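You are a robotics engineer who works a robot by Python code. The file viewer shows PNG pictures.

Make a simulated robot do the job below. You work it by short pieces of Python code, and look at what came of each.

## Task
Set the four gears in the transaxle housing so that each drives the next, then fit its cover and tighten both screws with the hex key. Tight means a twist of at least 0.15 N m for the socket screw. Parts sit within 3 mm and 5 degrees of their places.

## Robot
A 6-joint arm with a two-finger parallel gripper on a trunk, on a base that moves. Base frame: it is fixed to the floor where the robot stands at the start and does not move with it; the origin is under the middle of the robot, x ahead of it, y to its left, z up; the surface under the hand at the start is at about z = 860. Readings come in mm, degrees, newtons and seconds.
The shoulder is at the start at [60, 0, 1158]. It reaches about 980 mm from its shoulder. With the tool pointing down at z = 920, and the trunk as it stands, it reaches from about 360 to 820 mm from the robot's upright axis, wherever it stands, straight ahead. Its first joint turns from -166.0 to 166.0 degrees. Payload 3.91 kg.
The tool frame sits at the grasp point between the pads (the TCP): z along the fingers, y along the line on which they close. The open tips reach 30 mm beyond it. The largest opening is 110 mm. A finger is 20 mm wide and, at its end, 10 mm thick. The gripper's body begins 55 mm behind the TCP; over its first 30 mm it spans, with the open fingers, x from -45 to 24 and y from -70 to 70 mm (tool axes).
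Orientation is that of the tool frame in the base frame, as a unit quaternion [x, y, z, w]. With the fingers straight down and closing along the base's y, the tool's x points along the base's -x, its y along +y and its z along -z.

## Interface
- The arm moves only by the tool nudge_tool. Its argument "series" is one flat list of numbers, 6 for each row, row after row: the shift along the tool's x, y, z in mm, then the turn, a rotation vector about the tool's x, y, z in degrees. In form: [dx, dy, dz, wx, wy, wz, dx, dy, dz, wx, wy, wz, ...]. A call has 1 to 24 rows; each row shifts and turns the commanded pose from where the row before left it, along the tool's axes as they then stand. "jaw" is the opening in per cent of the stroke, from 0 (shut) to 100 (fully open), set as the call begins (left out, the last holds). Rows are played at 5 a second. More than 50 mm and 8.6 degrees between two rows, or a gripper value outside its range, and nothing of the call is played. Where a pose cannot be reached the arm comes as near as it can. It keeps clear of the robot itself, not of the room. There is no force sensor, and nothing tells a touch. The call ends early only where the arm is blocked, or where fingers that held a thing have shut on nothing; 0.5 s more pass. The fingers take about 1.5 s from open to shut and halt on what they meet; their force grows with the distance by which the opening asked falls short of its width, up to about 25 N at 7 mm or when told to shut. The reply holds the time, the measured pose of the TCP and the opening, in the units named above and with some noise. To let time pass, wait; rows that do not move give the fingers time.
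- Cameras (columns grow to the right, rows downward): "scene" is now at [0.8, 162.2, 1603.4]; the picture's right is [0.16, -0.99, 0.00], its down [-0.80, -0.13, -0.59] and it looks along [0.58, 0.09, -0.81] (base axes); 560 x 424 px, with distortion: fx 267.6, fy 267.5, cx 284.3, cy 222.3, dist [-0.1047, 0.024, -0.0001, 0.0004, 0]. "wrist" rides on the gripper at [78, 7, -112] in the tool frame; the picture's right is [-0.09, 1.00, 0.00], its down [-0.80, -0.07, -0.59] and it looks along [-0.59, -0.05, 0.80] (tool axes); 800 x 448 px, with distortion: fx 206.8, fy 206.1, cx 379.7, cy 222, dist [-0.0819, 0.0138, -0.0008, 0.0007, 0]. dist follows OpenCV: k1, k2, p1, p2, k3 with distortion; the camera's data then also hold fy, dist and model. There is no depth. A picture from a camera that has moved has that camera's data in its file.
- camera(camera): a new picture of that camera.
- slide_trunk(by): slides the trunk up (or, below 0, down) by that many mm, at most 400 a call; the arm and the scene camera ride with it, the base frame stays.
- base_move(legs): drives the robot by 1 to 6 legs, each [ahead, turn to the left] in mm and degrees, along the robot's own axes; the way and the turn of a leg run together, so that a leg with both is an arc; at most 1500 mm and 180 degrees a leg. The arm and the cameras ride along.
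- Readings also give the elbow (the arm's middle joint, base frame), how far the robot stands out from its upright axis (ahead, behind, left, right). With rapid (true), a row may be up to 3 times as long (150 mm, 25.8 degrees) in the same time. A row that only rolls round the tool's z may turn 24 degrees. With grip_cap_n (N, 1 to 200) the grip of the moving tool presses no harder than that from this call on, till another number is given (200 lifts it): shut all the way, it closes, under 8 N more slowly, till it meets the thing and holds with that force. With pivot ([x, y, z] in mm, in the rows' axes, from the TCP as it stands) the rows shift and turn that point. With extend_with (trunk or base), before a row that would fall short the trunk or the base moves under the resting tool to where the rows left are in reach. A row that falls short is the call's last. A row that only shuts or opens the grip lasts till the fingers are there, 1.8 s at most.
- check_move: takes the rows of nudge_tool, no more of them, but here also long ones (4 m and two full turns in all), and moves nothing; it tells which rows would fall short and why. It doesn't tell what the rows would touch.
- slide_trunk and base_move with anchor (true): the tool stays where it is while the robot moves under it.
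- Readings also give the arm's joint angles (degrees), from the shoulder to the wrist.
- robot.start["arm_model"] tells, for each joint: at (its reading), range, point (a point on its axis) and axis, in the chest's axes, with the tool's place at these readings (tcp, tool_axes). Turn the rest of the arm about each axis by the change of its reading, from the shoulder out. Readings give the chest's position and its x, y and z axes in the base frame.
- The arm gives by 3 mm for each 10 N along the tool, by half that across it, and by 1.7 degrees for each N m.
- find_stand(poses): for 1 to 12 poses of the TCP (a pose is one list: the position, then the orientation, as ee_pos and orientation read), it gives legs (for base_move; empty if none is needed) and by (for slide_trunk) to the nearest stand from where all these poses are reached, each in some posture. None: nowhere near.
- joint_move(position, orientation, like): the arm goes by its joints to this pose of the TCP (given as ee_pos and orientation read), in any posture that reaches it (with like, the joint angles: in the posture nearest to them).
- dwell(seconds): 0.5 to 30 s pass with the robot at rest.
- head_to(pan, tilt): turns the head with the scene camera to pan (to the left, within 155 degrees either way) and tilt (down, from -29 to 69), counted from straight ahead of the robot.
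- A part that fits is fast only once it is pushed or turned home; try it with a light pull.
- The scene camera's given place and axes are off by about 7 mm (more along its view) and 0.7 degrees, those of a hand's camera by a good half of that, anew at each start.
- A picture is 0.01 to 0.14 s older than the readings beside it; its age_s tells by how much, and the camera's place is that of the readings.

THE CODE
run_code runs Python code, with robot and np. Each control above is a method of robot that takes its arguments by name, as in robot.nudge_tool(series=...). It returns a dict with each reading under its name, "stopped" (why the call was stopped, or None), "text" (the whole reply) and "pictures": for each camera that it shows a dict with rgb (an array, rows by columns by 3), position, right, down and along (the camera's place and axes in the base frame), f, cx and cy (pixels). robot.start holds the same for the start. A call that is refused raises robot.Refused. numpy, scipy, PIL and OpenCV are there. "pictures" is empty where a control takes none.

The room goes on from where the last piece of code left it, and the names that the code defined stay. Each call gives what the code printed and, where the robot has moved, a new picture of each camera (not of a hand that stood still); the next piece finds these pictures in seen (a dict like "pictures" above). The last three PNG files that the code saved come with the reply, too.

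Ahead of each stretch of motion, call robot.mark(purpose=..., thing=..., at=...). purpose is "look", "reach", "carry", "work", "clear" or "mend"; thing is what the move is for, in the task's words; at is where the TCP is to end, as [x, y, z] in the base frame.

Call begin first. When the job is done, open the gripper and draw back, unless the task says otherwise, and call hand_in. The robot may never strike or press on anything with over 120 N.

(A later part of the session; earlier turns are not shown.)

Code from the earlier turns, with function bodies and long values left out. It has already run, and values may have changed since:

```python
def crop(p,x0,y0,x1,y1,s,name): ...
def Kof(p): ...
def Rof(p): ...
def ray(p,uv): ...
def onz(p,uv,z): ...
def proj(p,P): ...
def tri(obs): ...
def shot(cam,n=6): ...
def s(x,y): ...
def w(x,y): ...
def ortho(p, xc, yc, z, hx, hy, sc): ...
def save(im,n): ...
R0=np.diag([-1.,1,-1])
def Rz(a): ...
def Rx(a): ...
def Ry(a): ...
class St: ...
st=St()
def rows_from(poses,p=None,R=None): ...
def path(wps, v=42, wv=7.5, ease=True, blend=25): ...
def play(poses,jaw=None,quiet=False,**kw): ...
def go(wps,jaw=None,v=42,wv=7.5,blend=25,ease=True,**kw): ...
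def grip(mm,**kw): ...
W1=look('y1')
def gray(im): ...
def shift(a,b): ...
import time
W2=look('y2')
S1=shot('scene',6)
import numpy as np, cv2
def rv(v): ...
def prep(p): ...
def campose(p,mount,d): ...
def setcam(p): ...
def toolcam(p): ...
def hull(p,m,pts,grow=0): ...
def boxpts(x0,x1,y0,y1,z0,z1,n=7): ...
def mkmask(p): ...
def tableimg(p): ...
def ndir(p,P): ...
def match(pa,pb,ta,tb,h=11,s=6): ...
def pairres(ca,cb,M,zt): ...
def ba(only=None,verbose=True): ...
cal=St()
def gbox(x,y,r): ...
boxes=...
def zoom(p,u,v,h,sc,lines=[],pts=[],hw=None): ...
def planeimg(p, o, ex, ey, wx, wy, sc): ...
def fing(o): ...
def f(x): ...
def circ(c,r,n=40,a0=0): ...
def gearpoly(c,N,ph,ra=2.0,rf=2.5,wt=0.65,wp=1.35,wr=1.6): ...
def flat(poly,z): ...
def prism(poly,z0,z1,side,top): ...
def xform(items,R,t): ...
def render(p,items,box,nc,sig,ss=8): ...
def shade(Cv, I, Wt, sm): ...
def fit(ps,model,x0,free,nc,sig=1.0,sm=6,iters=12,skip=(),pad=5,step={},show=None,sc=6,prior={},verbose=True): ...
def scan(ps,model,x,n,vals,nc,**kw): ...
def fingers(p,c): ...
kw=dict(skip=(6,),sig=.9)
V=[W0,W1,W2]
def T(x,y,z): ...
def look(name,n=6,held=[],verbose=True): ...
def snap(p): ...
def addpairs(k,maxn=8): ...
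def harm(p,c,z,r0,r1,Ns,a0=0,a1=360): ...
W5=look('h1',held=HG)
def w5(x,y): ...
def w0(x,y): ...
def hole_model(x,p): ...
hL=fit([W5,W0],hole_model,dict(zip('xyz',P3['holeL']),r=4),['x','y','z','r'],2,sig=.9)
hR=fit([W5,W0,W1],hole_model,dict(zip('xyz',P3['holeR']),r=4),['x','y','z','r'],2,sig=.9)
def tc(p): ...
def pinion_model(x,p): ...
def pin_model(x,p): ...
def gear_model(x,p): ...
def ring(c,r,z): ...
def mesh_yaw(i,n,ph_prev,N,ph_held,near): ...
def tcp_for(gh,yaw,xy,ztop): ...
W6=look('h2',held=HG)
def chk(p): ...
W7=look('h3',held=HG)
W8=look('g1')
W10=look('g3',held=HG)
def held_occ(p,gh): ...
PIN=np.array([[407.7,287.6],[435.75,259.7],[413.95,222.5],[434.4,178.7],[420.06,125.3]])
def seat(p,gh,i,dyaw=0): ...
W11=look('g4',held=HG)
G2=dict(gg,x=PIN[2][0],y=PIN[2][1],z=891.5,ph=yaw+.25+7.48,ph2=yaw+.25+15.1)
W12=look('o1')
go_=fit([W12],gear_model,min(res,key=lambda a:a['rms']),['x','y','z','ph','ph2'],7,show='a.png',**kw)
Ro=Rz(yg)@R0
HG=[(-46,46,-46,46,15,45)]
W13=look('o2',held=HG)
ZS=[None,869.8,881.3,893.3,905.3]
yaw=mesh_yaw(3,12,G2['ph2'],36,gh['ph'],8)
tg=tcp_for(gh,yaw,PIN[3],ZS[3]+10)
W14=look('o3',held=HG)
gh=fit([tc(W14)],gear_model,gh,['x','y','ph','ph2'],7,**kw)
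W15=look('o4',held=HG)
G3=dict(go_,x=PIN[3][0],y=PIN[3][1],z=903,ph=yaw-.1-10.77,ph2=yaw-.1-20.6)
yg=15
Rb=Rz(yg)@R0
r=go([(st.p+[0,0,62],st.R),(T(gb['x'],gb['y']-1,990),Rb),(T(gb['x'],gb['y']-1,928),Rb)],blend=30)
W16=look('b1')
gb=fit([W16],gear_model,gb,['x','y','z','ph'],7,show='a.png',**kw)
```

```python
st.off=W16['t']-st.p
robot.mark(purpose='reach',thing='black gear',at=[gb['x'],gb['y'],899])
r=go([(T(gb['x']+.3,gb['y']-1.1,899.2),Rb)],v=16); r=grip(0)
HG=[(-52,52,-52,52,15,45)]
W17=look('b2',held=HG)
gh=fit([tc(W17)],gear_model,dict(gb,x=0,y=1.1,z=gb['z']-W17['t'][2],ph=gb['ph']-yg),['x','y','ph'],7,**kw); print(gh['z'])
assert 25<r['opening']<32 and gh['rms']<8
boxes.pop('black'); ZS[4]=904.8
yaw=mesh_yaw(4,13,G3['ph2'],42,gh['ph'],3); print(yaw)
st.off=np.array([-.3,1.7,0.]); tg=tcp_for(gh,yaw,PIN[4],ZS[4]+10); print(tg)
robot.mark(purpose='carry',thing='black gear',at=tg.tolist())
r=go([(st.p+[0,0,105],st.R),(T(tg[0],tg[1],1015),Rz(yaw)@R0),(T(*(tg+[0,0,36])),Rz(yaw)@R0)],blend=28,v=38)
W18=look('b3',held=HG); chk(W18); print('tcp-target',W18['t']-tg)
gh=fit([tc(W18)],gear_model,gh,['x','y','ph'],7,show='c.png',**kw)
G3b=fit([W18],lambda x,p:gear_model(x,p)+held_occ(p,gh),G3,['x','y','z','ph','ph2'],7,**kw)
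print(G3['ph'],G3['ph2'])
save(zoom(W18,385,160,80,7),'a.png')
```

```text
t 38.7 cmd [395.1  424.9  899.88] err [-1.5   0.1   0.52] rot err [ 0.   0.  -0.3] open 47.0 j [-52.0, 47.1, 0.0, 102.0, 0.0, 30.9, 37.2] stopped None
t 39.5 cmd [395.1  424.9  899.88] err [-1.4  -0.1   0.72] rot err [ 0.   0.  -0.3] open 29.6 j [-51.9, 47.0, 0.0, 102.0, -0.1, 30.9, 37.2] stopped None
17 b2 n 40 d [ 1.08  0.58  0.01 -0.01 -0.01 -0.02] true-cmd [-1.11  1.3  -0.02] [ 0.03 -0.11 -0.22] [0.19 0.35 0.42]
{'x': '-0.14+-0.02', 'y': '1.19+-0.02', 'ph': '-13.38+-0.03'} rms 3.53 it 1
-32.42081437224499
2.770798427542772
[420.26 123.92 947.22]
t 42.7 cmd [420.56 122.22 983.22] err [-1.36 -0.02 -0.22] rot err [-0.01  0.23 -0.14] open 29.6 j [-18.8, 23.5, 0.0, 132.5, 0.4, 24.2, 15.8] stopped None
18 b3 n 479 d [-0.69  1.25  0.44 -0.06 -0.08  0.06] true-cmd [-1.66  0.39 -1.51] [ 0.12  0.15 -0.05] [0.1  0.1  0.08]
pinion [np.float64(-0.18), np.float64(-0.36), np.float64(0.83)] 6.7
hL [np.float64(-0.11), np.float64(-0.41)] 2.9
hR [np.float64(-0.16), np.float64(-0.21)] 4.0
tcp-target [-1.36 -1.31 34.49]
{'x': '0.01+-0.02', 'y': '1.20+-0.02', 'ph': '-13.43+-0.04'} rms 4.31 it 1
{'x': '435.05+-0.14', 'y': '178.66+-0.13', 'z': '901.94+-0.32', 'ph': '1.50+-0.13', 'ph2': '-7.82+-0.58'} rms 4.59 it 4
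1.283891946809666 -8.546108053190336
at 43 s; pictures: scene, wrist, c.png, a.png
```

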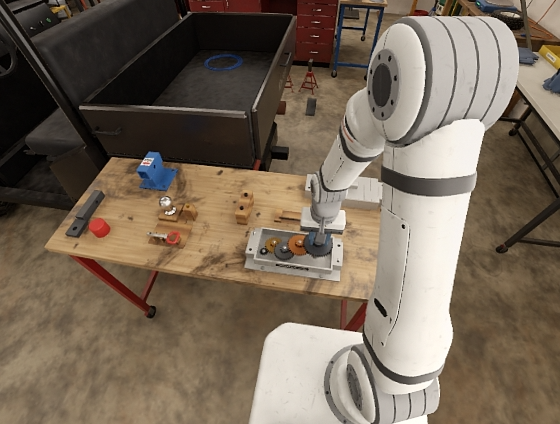

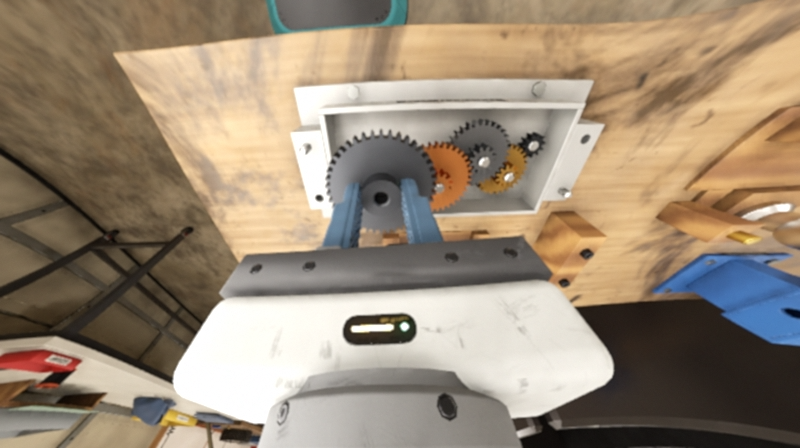

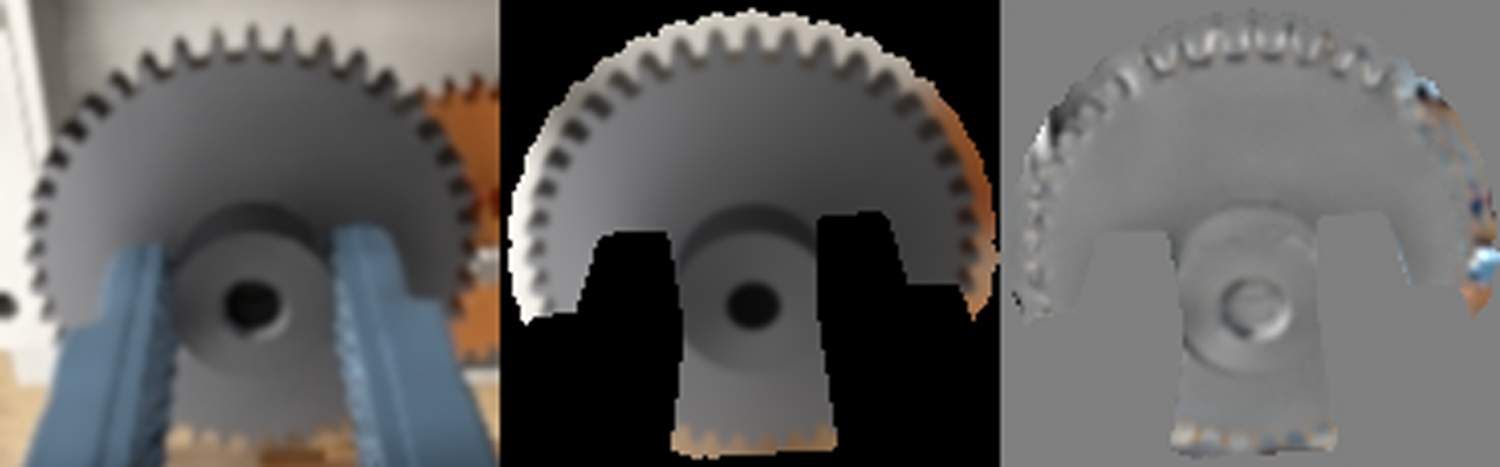

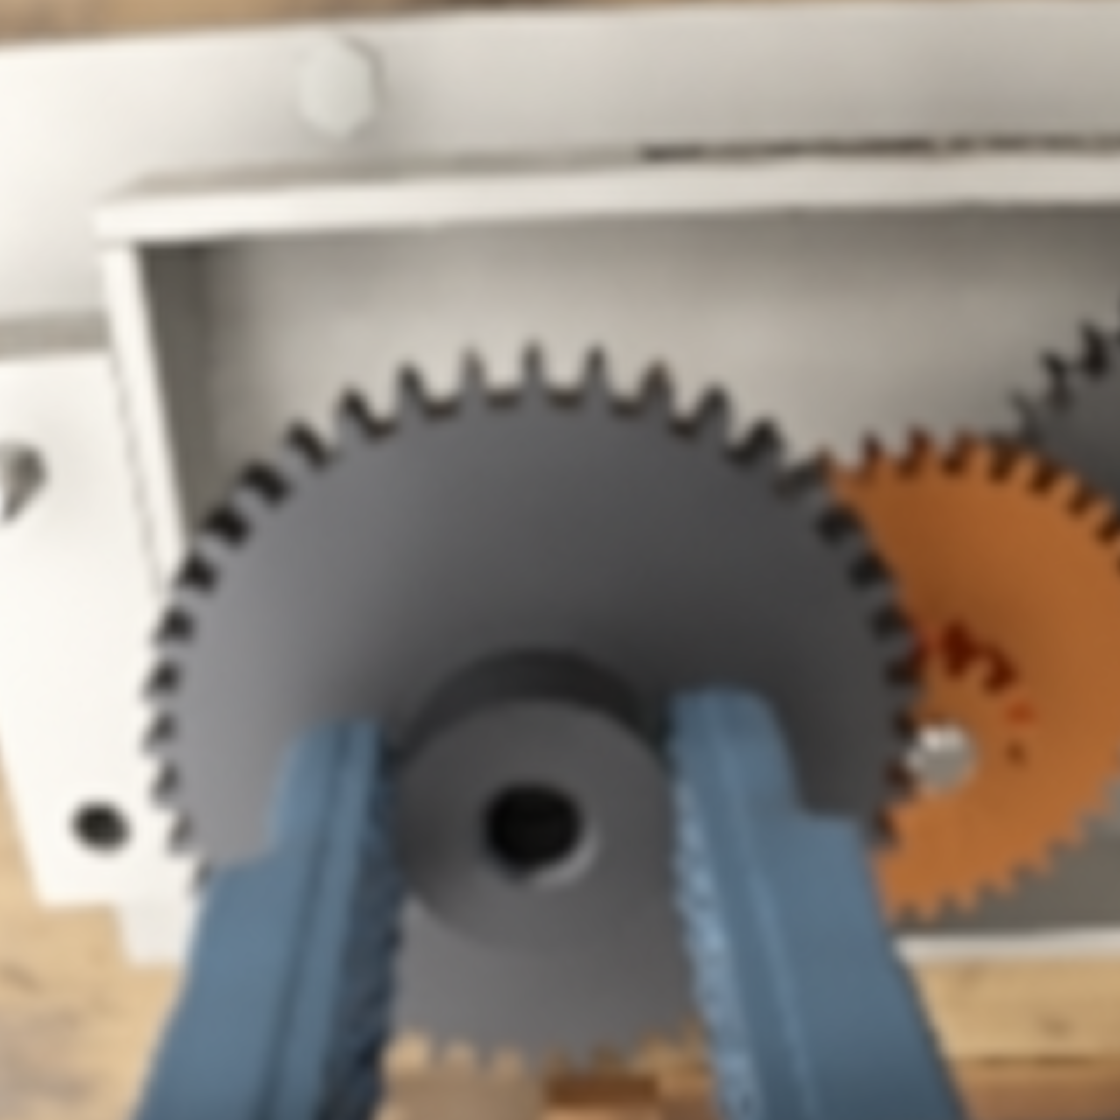

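```python
PIN[4]+=[-.15,-.05]
seat(W18,gh,4)
W19=look('b4',held=HG); print('tcp-target',W19['t']-tg)
g7=fit([tc(W19)],gear_model,gh,['x','y','ph'],7,**kw)
save(zoom(W19,385,175,65,9),'a.png')
```

```text
to go [  1.17   1.15 -34.49]
t 43.9 cmd [421.73 123.38 967.22] err [-2.73  1.02  0.68] rot err [-0.12  0.34 -0.02] open 29.6 j [-19.0, 25.8, 0.0, 132.2, 0.1, 22.3, 16.3] stopped None
t 45.2 cmd [421.73 123.38 947.93] err [-2.03  0.82  1.27] rot err [-0.01  0.46 -0.14] open 29.6 j [-19.0, 28.7, 0.0, 132.2, 0.3, 19.5, 16.1] stopped None
19 b4 n 611 d [ 0.37 -0.07  0.21  0.05 -0.03  0.03] true-cmd [-1.01  0.72  0.31] [-0.03  0.32 -0.08] [0.05 0.08 0.03]
tcp-target [0.46 0.17 1.02]
{'x': '0.01+-0.02', 'y': '0.95+-0.03', 'ph': '-13.57+-0.05'} rms 4.72 it 3
at 45 s; pictures: scene, wrist, a.png
```

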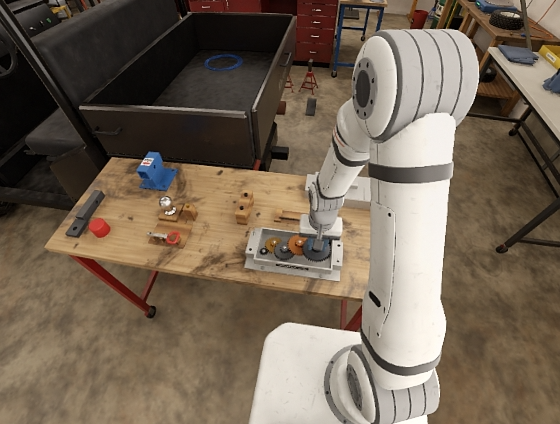

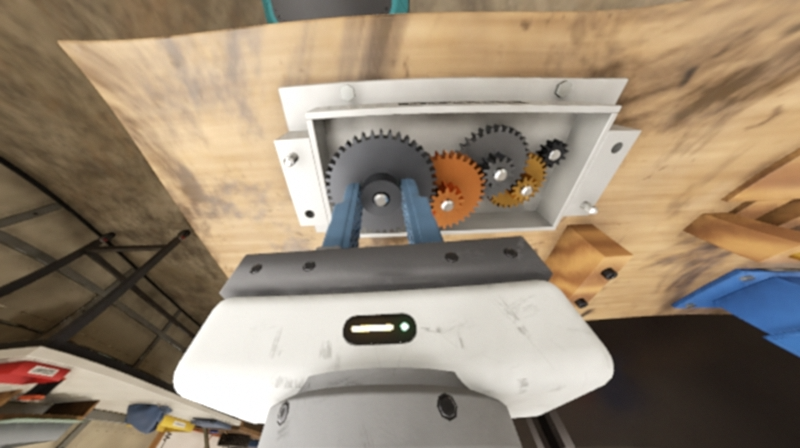

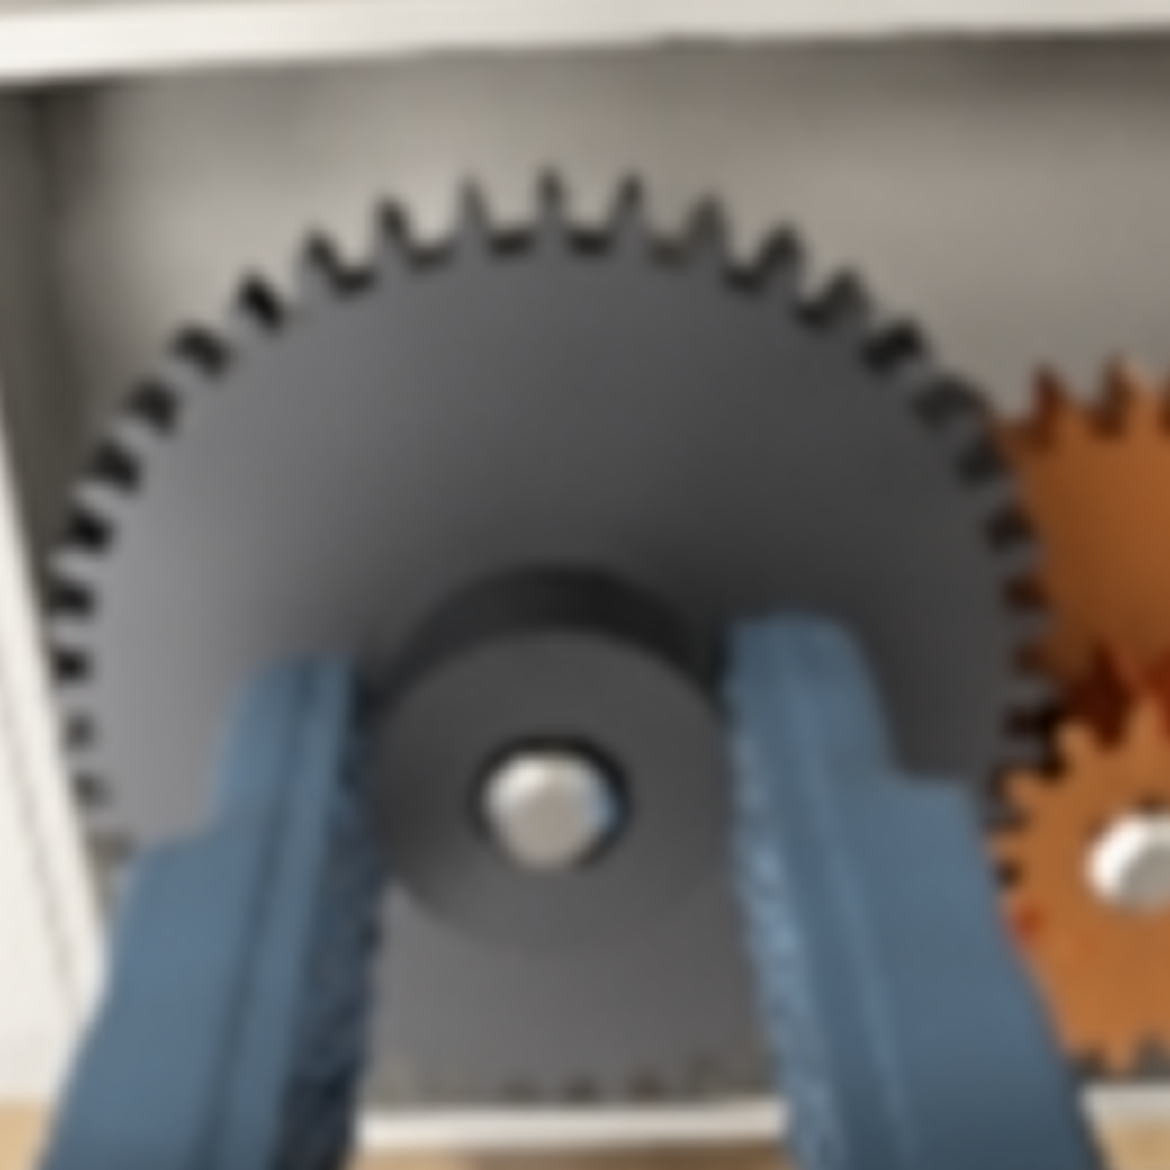

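```python
cal.m0[1]=-2.03; cal.msig[1]=.15; t0=time.time(); ba(); print(time.time()-t0)
HV=[W5,W6,W7,W10,W11,W14,W15,W18,W19]
hL=fit(HV+[W16],hole_model,dict(hL,y=hL['y']-1.2),['x','y','z','r'],2,sig=.9); hR=fit(HV+[W1,W8],hole_model,dict(hR,y=hR['y']-1.2),['x','y','z','r'],2,sig=.9)
print(tri([(W1,(537.5,219.5)),(W12,(85,80)),(W2,(591,245))]))
save(np.vstack([ortho(p,705,60,903,85,190,3) for p in (W1,W12,W16)]),'a.png')
save(ortho(S1,705,60,903,100,190,3),'b.png')
crop(W16,0,230,260,370,5,'c.png')
```

```text
mount [-2.44 -2.01 -0.3  -0.34 -0.04 -0.1 ] zt 857.27 sd [0.87 0.15 1.2  0.03 0.04 0.05 1.23] rms 0.28
0 start n 376 d [ 0.12  0.4  -0.48 -0.07  0.01  0.1 ] true-cmd [ 0.46  1.87 -0.26] [0.02 0.1  0.09] 
1 y1 n 111 d [ 0.26  0.12 -0.51 -0.03 -0.01  0.01] true-cmd [ 0.37  1.71 -0.41] [-0.08 -0.01  0.08] 
2 y2 n 125 d [ 0.57 -0.69 -0.02 -0.1   0.   -0.02] true-cmd [ 0.36  2.   -1.24] [-0.08  0.01  0.1 ] 
3 y3 n 188 d [-0.84 -0.41 -0.53  0.09  0.   -0.03] true-cmd [-1.23  0.69 -0.65] [ 0.18  0.11 -0.07] 
4 y4 n 167 d [-0.89 -0.17 -0.33  0.01  0.03 -0.03] true-cmd [-1.61  0.53 -1.16] [ 0.17  0.16 -0.05] 
5 h1 n 394 d [-0.27  0.26 -0.17  0.04  0.01 -0.03] true-cmd [-1.57  1.55  0.53] [-0.1   0.01 -0.01] 
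6 h2 n 185 d [ 0.4   0.04 -0.18  0.02  0.07 -0.08] true-cmd [-0.96  2.15  0.27] [-0.11 -0.05 -0.21] 
7 h3 n 84 d [ 0.51  0.45 -0.01  0.   -0.03  0.08] true-cmd [-0.98  1.76  1.36] [0.09 0.06 0.15] 
8 g1 n 239 d [-0.17 -0.16 -0.24 -0.    0.02 -0.01] true-cmd [-1.13  0.94 -0.19] [-0.14  0.22  0.16] 
9 g2 n 161 d [ 0.71 -0.44  0.5  -0.01 -0.01  0.  ] true-cmd [-0.08  1.2  -0.24] [-0.04  0.05  0.2 ] 
10 g3 n 696 d [-0.22 -0.43  0.87 -0.01 -0.02  0.02] true-cmd [ 0.14  1.74 -0.85] [-0.    0.06 -0.26] 
11 g4 n 518 d [ 0.58 -0.16  0.76 -0.02  0.05  0.04] true-cmd [-0.16  1.54 -0.6 ] [ 0.01 -0.06  0.25] 
12 o1 n 99 d [-0.6   0.48 -0.63 -0.    0.02 -0.  ] true-cmd [-0.53  2.13 -0.62] [ 0.06  0.33 -0.07] 
13 o2 n 80 d [-0.26  0.17  0.46  0.01 -0.01 -0.02] true-cmd [-1.89  2.02 -0.89] [-0.01  0.12  0.19] 
14 o3 n 722 d [-1.17 -1.   -0.51  0.06  0.06 -0.08] true-cmd [-1.    1.04  1.03] [ 0.2   0.1  -0.11] 
15 o4 n 615 d [ 0.99  0.11  0.75  0.04 -0.05  0.04] true-cmd [-0.75  1.02  1.34] [ 0.14  0.08 -0.09] 
16 b1 n 48 d [-0.31 -0.13  0.44  0.04  0.01 -0.06] true-cmd [-1.71  2.84 -0.81] [-0.01  0.04 -0.15] 
17 b2 n 40 d [ 0.94  0.36 -0.12 -0.01 -0.01 -0.01] true-cmd [-1.25  1.08 -0.16] [ 0.02 -0.11 -0.22] 
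18 b3 n 635 d [-0.66  1.29  0.12 -0.06 -0.06  0.06] true-cmd [-1.64  0.43 -1.82] [ 0.11  0.17 -0.05] 
19 b4 n 611 d [ 0.38 -0.04 -0.11  0.05 -0.01  0.03] true-cmd [-1.    0.75 -0.01] [-0.04  0.34 -0.08] 
1.0239055156707764
{'x': '395.91+-0.01', 'y': '324.78+-0.01', 'z': '897.20+-0.02', 'r': '4.44+-0.01'} rms 3.80 it 2
{'x': '452.06+-0.02', 'y': '54.54+-0.02', 'z': '897.10+-0.02', 'r': '4.25+-0.01'} rms 4.26 it 2
(array([677.02, 173.18, 900.16]), [np.float64(2.2064655227597876), np.float64(1.8772211484817647), np.float64(4.065495494612932)])
at 45 s; pictures: a.png, b.png, c.png
```

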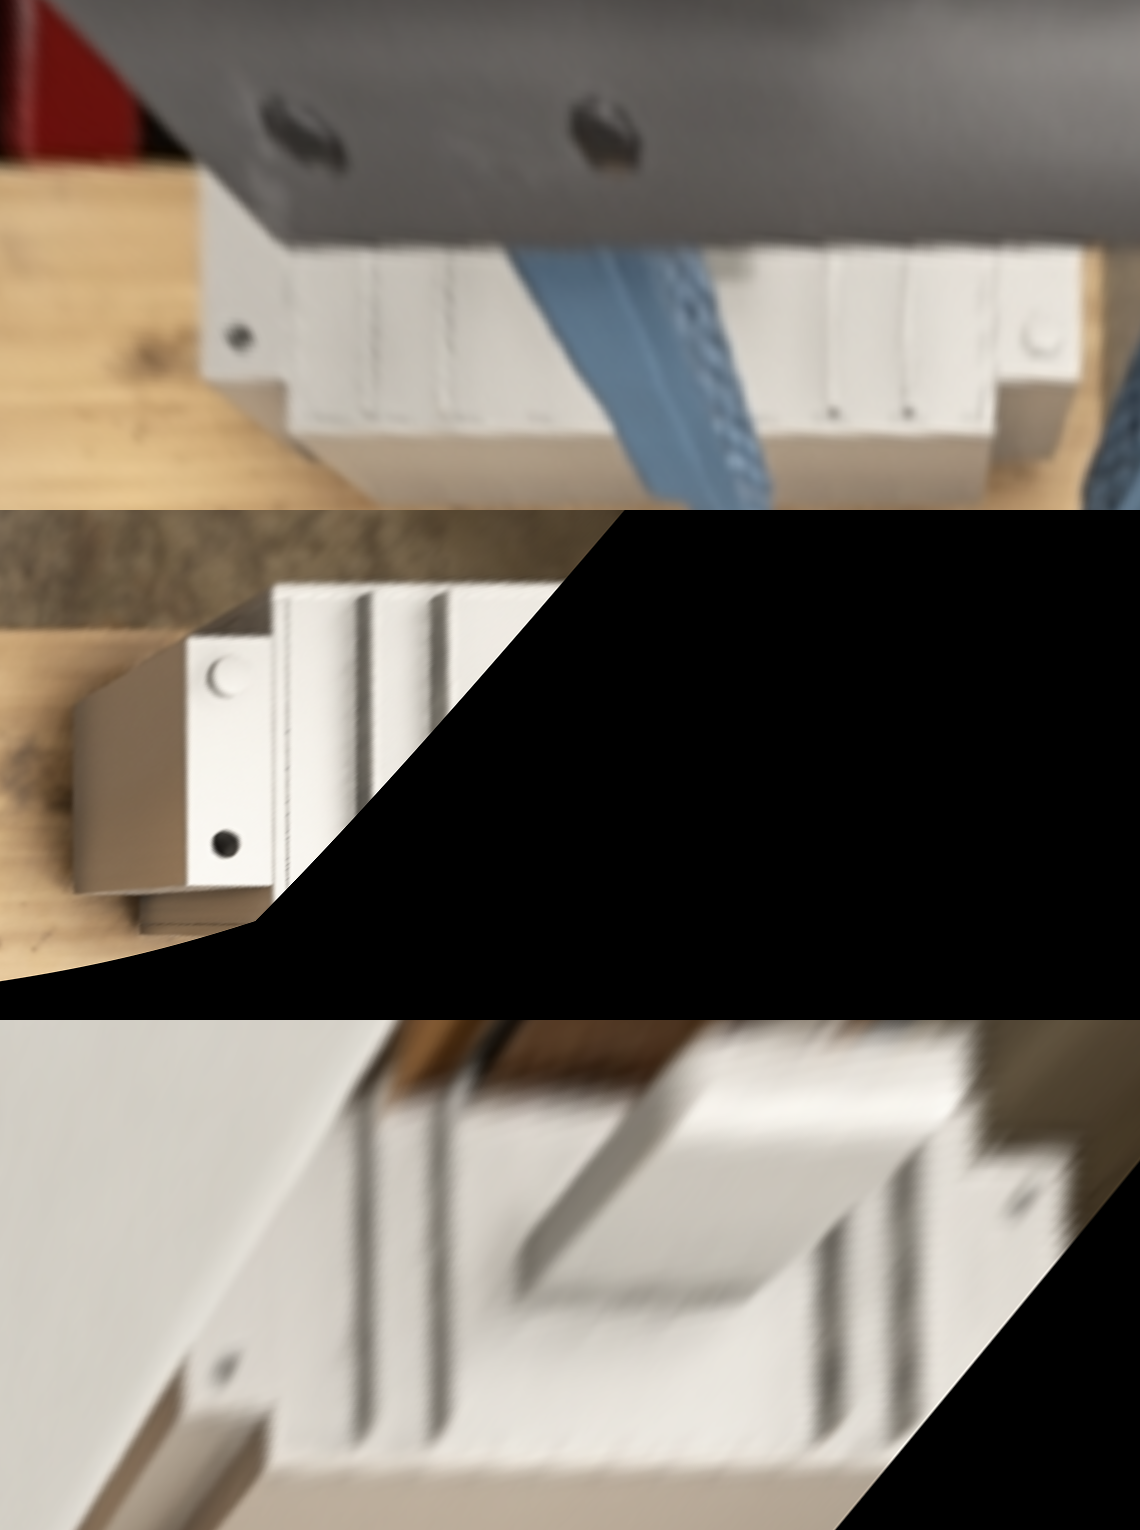

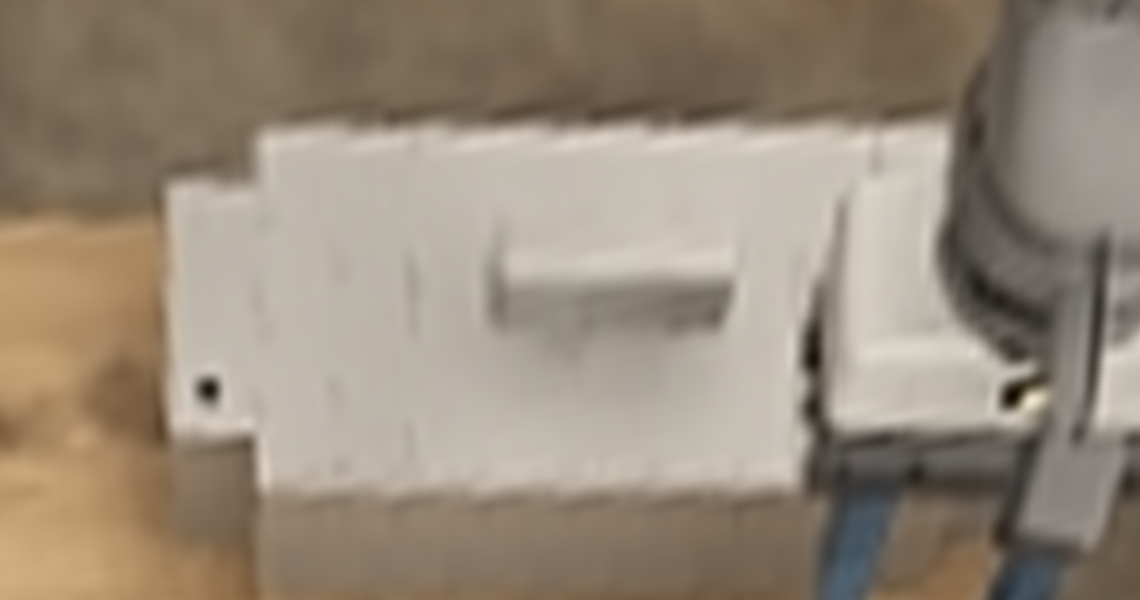

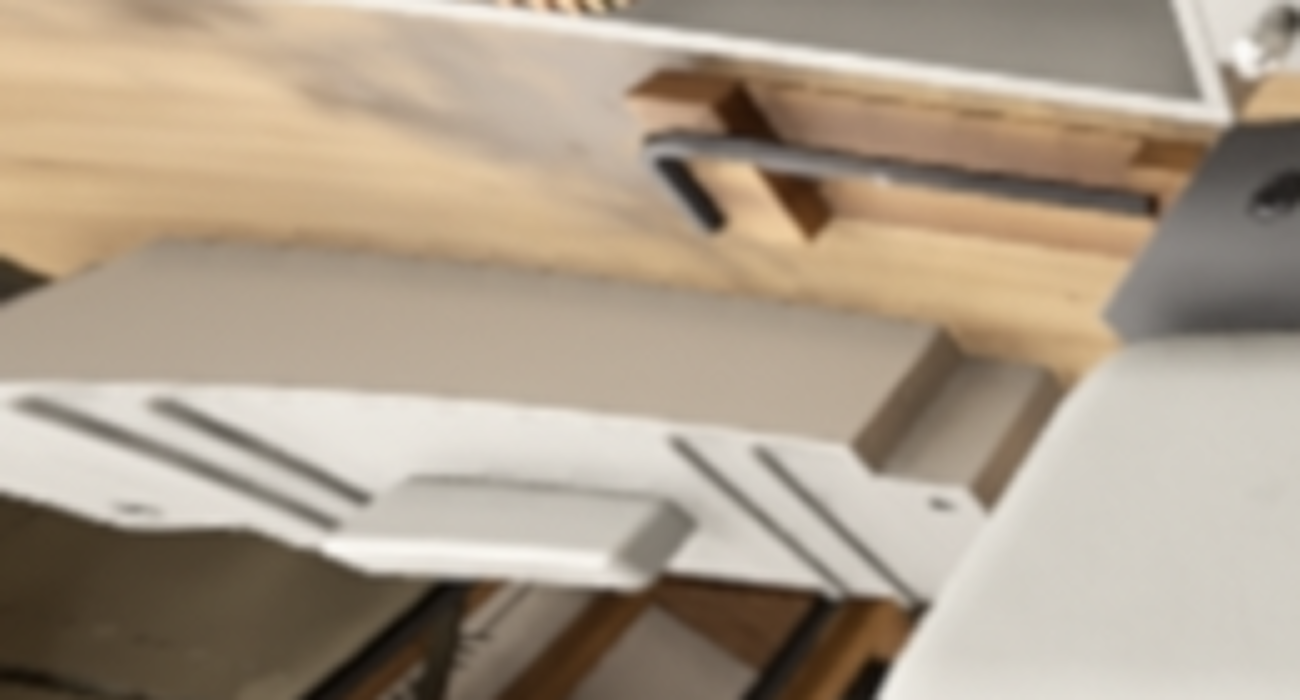

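```python
robot.mark(purpose='clear',thing='black gear',at=(st.p+[0,0,50]).tolist())
grip(47)
robot.mark(purpose='reach',thing='cover',at=[707,39,936])
st.off=np.array([-.5,1.5,-.5])
r=go([(st.p+[0,0,58],st.R),(T(700,40,1000),R0),(T(706.6,39.4,975),R0)],jaw=98,blend=28)
W20=look('c1')
save(ortho(W20,707,40,903.5,85,170,4),'a.png')
crop(shot('scene',6),235,215,355,290,11,'b.png')
```

```text
t 46.0 cmd [421.73 123.38 947.93] err [0.07 1.42 0.47] rot err [-0.01  0.34 -0.25] open 46.8 j [-19.0, 28.8, 0.0, 132.0, 0.3, 19.5, 16.2] stopped None
t 48.6 cmd [707.1  37.9 975.5] err [-2.5 -0.2  0.2] rot err [0.11 0.23 0.11] open 98.4 j [-3.4, 50.9, 0.0, 77.8, 0.2, 51.5, 3.1] stopped None
<string>:40: RuntimeWarning: overflow encountered in cast
20 c1 n 92 d [-0.33 -1.17  0.54 -0.05  0.03 -0.01] true-cmd [-1.58  0.96 -1.7 ] [0.12 0.12 0.27] [0.16 0.22 0.24]
at 49 s; pictures: scene, wrist, a.png, b.png
```

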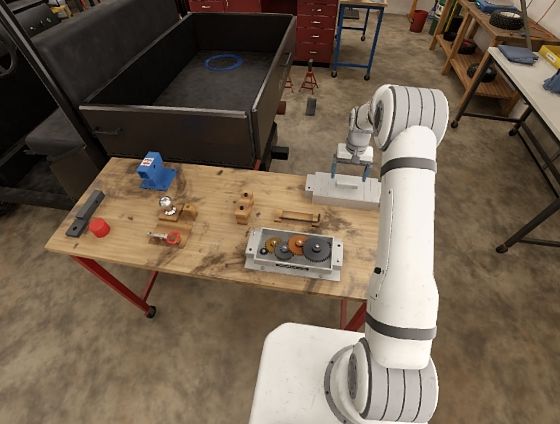

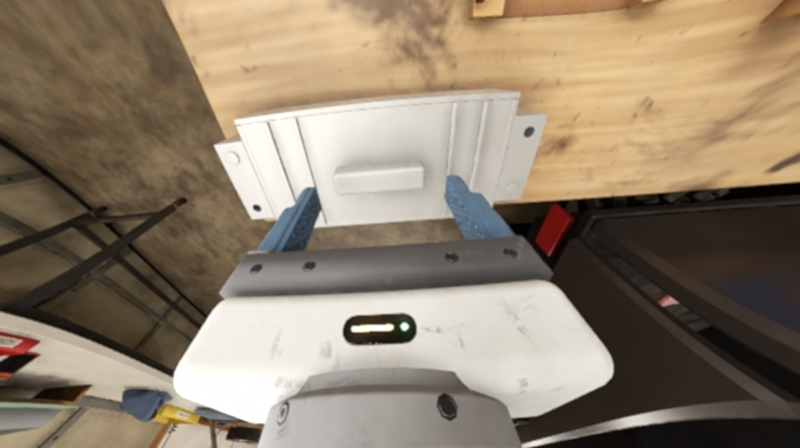

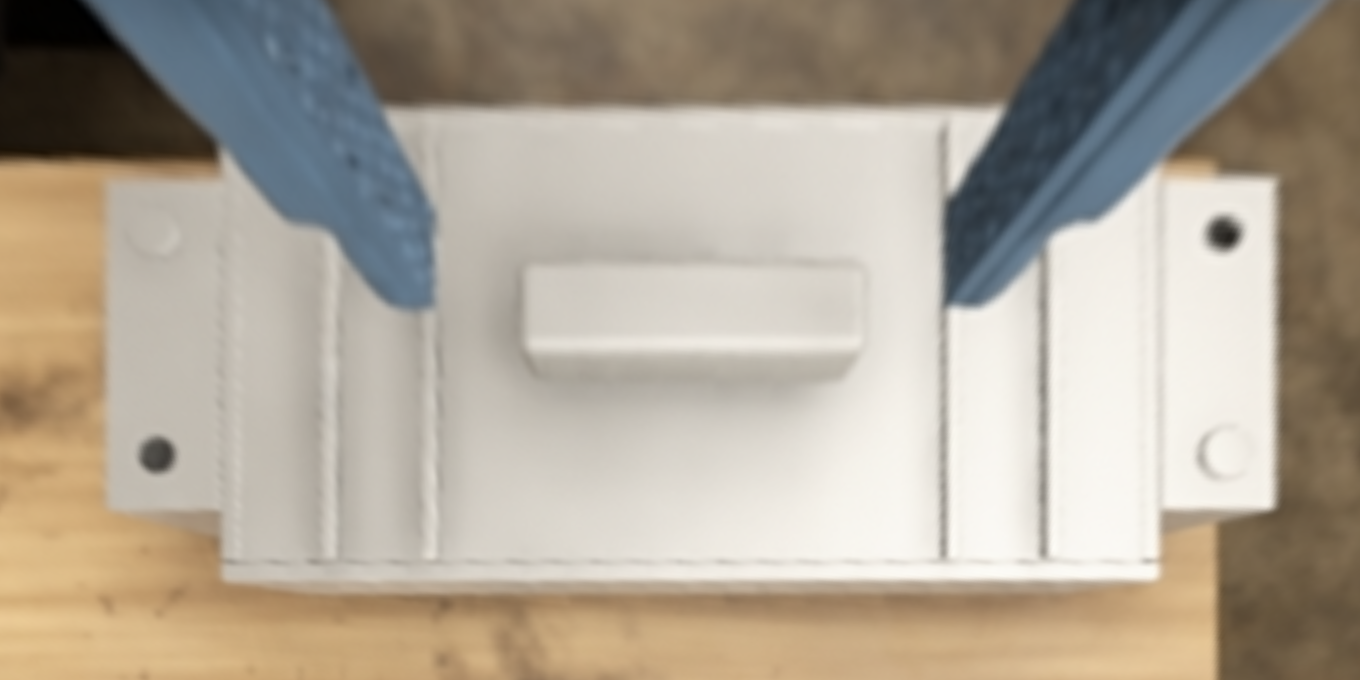

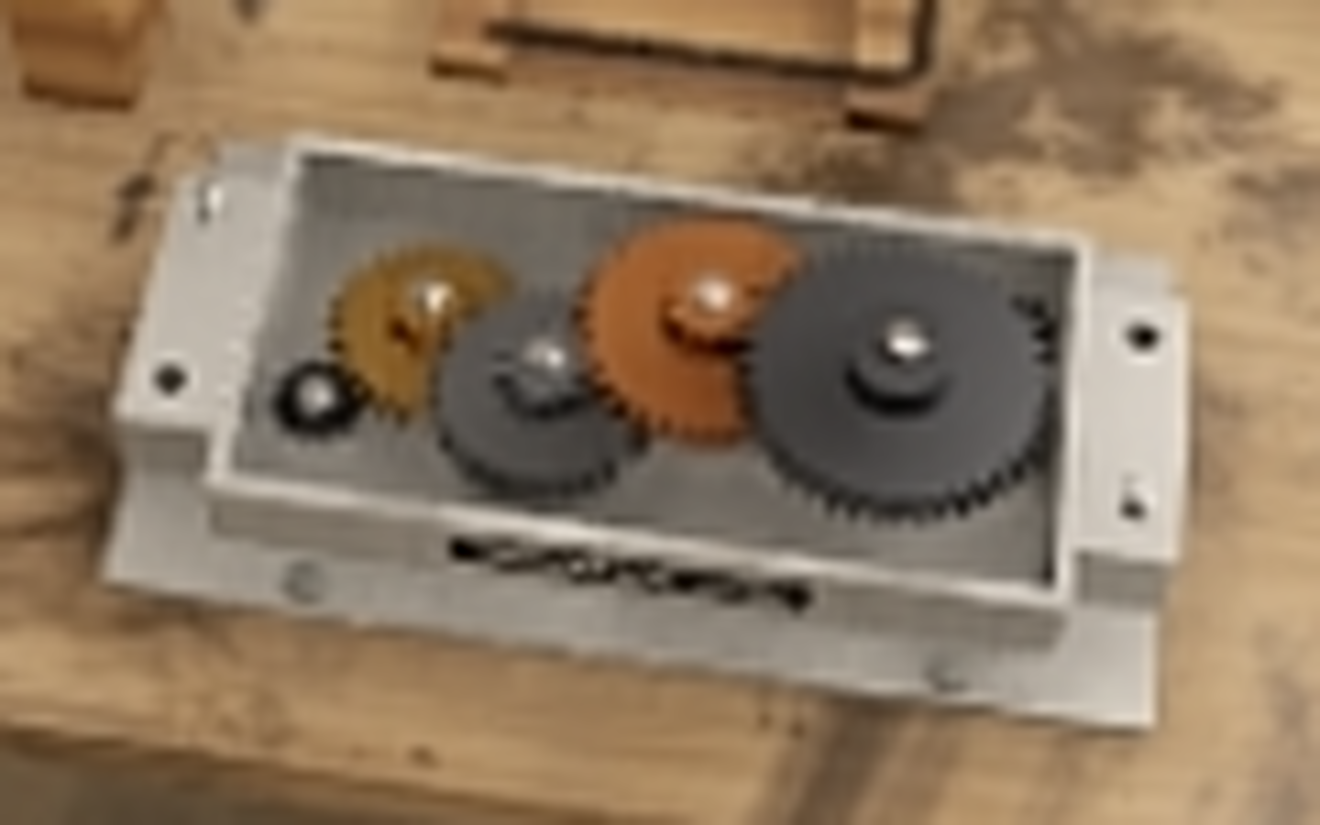

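```python
import warnings; warnings.filterwarnings('ignore')
HL=np.array([hL[k] for k in 'xyz']);HR=np.array([hR[k] for k in 'xyz']); HC=(HL+HR)/2; print(HC,HL-HR,np.linalg.norm(HL-HR))
cL=fit([W20,W12,W13,W1],hole_model,dict(x=678.5,y=173,z=901.5,r=4.5),['x','y','z','r'],2,sig=.9)
cR=fit([W20],hole_model,dict(x=735,y=-97,z=cL['z'],r=cL['r']),['x','y'],2,sig=.9)
V=lambda d: np.array([d[k] for k in 'xyz'])
CC=(V(cL)+V(cR))/2; d=V(cL)-V(cR); print(CC,d,np.linalg.norm(d))
ang=lambda d: np.degrees(np.arctan2(d[1],d[0]))
cy=ang(d)-ang(HL-HR); print(cy)
def o2uv(p,xc,yc,z,hx,hy,sc,u,v): return proj(p,[xc+hx-(v+.5)/sc,yc+hy-(u+.5)/sc,z])[0]
for (u,v),(a,b) in (((526,347),(612,568)),((862,347),(322,544)),((537,380),(665,497)),((843,380),(412,477))):
    print(tri([(W20,o2uv(W20,707,40,903.5,85,170,4,u,v)),(W16,((a+.5)/5-.5,230+(b+.5)/5-.5))]))
print(W20['t'])
```

```text
[423.99 189.66 897.15] [-56.14 270.24   0.1 ] 276.0093965996727
Traceback (most recent call last):
  File "code35", line 4, in <module>
    cL=fit([W20,W12,W13,W1],hole_model,dict(x=678.5,y=173,z=901.5,r=4.5),['x','y','z','r'],2,sig=.9)
ValueError: negative dimensions are not allowed
at 49 s; pictures: none, as the robot has not moved
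```

```python
cL=fit([W20,W12,W1],hole_model,dict(x=678.5,y=173,z=901.5,r=4.5),['x','y','z','r'],2,sig=.9)
cR=fit([W20],hole_model,dict(x=735,y=-97,z=cL['z'],r=cL['r']),['x','y'],2,sig=.9)
V=lambda d: np.array([d[k] for k in 'xyz'])
CC=(V(cL)+V(cR))/2; d=V(cL)-V(cR); print(CC,d,np.linalg.norm(d))
ang=lambda d: np.degrees(np.arctan2(d[1],d[0]))
cy=ang(d)-ang(HL-HR); print(cy)
def o2uv(p,xc,yc,z,hx,hy,sc,u,v): return proj(p,[xc+hx-(v+.5)/sc,yc+hy-(u+.5)/sc,z])[0]
for (u,v),(a,b) in (((526,347),(612,568)),((862,347),(322,544)),((537,380),(665,497)),((843,380),(412,477))):
    print(tri([(W20,o2uv(W20,707,40,903.5,85,170,4,u,v)),(W16,((a+.5)/5-.5,230+(b+.5)/5-.5))]))
print(W20['t'])
```

```text
{'x': '678.90+-0.02', 'y': '172.29+-0.04', 'z': '901.04+-0.03', 'r': '4.53+-0.01'} rms 4.56 it 2
{'x': '734.97+-0.07', 'y': '-97.85+-0.07'} rms 4.78 it 3
[706.93  37.22 901.04] [-56.07 270.14   0.  ] 275.8987008732632
-0.01084726476518938
(array([698.69,  75.84, 922.39]), [np.float64(1.5670396839401695), np.float64(1.5670396839401803)])
(array([697.79,  -0.58, 921.84]), [np.float64(0.2316277885344402), np.float64(0.23162778853407706)])
(array([697.  ,  75.63, 902.73]), [np.float64(0.1912896733816434), np.float64(0.1912896733817057)])
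(array([697.72,  -0.55, 902.87]), [np.float64(0.7679788771981764), np.float64(0.7679788771981677)])
[705.52  38.86 973.8 ]
at 49 s; pictures: none, as the robot has not moved
```

```python
st.off=W20['t']-st.p
robot.mark(purpose='reach',thing='cover',at=[707,37,934])
r=go([(T(CC[0],CC[1],933.5),R0)],v=18,jaw=92); r=grip(0)
HCv=[(-63,63,-152,152,30,80)]
boxes.pop('cover')
W21=look('c2',held=HCv)
def cover_in_hand(p,z,c0=(0,0)):
    q=tc(p); a=fit([q],hole_model,dict(x=c0[0]-28.07,y=c0[1]+135.1,z=z,r=4.53),['x','y'],2,sig=.9,verbose=False); b=fit([q],hole_model,dict(x=c0[0]+28.07,y=c0[1]-135.1,z=z,r=4.53),['x','y'],2,sig=.9,verbose=False)
    d=V(a)-V(b); c=(V(a)+V(b))/2; y=ang(d)-ang(HL-HR); print('cover in hand',c,'yaw',round(y,2),'len',round(np.linalg.norm(d),2),round(a['rms'],1),round(b['rms'],1)); return c,y
zc=CC[2]-W21['t'][2]; ch,yh=cover_in_hand(W21,zc)
assert 70<r['opening']<80
st.off=np.array([-.9,1.1,0.5]); tg=HC+[0,0,43.8]-ch
robot.mark(purpose='carry',thing='cover',at=tg.tolist())
r=go([(st.p+[0,0,108],R0),(T(tg[0],tg[1],1048),R0),(T(*(tg+[0,0,27])),R0)],blend=25,v=32)
W22=look('c3',held=HCv); ch,yh=cover_in_hand(W22,zc,ch); print(W22['t']-tg)
save(cv2.resize(W22['rgb'][50:280,140:640],None,fx=3,fy=3,interpolation=cv2.INTER_CUBIC),'a.png')
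crop(shot('scene',6),235,200,355,290,11,'b.png')
```

```text
t 49.6 cmd [708.51  36.26 935.2 ] err [-2.51  1.64 -1.1 ] rot err [0.11 0.23 0.11] open 92.4 j [-3.3, 54.5, 0.0, 77.6, 0.2, 48.1, 3.0] stopped None
t 50.7 cmd [708.51  36.26 935.2 ] err [-2.31  1.34 -1.2 ] rot err [0.11 0.23 0.11] open 80.0 j [-3.3, 54.6, 0.0, 77.5, 0.1, 48.1, 3.0] stopped None
21 c2 n 122 d [-0.28  0.4  -0.46 -0.   -0.07 -0.04] true-cmd [-1.86  1.27 -1.65] [0.05 0.14 0.26] [0.09 0.12 0.14]
cover in hand [  0.47  -0.38 -32.52] yaw -0.2 len 276.29 3.6 4.5
Traceback (most recent call last):
  File "code37", line 12, in <module>
    assert 70<r['opening']<80
           ^^^^^^^^^^^^^^^^^^
AssertionError
at 51 s; pictures: scene, wrist
```

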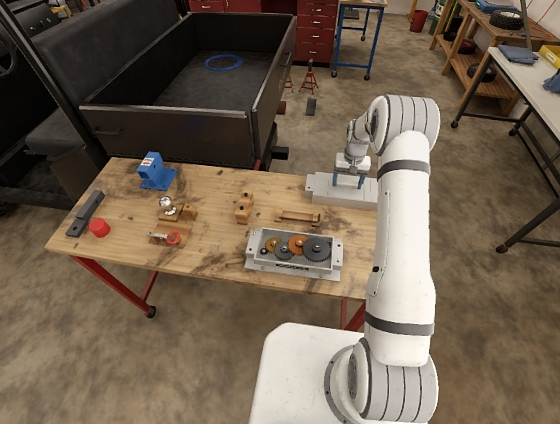

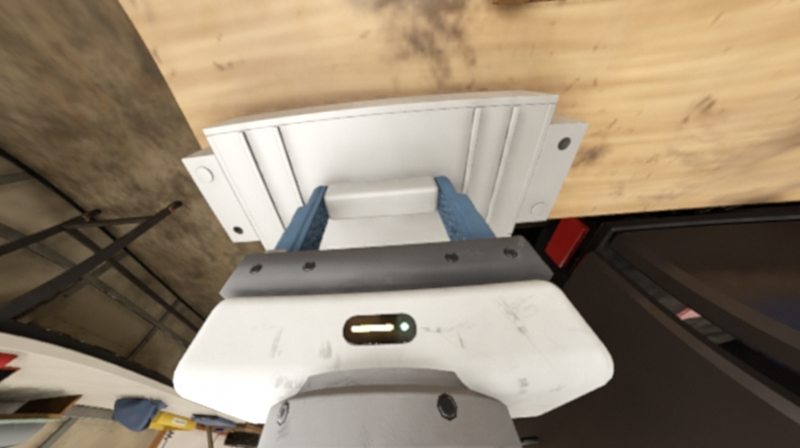

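```python
st.off=np.array([-.9,1.1,0.5]); tg=HC+[0,0,43.8]-ch
robot.mark(purpose='carry',thing='cover',at=tg.tolist())
r=go([(st.p+[0,0,108],R0),(T(tg[0],tg[1],1050),R0),(T(*(tg+[0,0,30])),R0)],blend=22,v=32)
W22=look('c3',held=HCv); ch,yh=cover_in_hand(W22,zc,ch); print(W22['t']-tg)
save(cv2.resize(W22['rgb'][50:280,140:640],None,fx=3,fy=3,interpolation=cv2.INTER_CUBIC),'a.png')
crop(shot('scene',6),235,200,355,290,11,'b.png')
save(np.vstack([ortho(tc(p),0,0,zc,70,160,4.5) for p in (W21,W22)]),'c.png')
```

```text
t 54.8 cmd [ 424.41  188.94 1002.97] err [-1.81  2.06 -0.47] rot err [0.11 0.23 0.11] open 80.0 j [-27.7, 23.4, 0.0, 126.8, 0.3, 29.8, 27.3] stopped None
22 c3 n 93 d [ 0.66  1.07 -0.29  0.02 -0.02  0.02] true-cmd [-0.75  2.57 -1.33] [0.1  0.1  0.29] [0.15 0.22 0.09]
cover in hand [  0.5   -0.37 -32.52] yaw -0.2 len 276.25 3.7 5.4
[ 0.15  1.47 28.17]
at 55 s; pictures: scene, wrist, a.png, b.png, c.png
```

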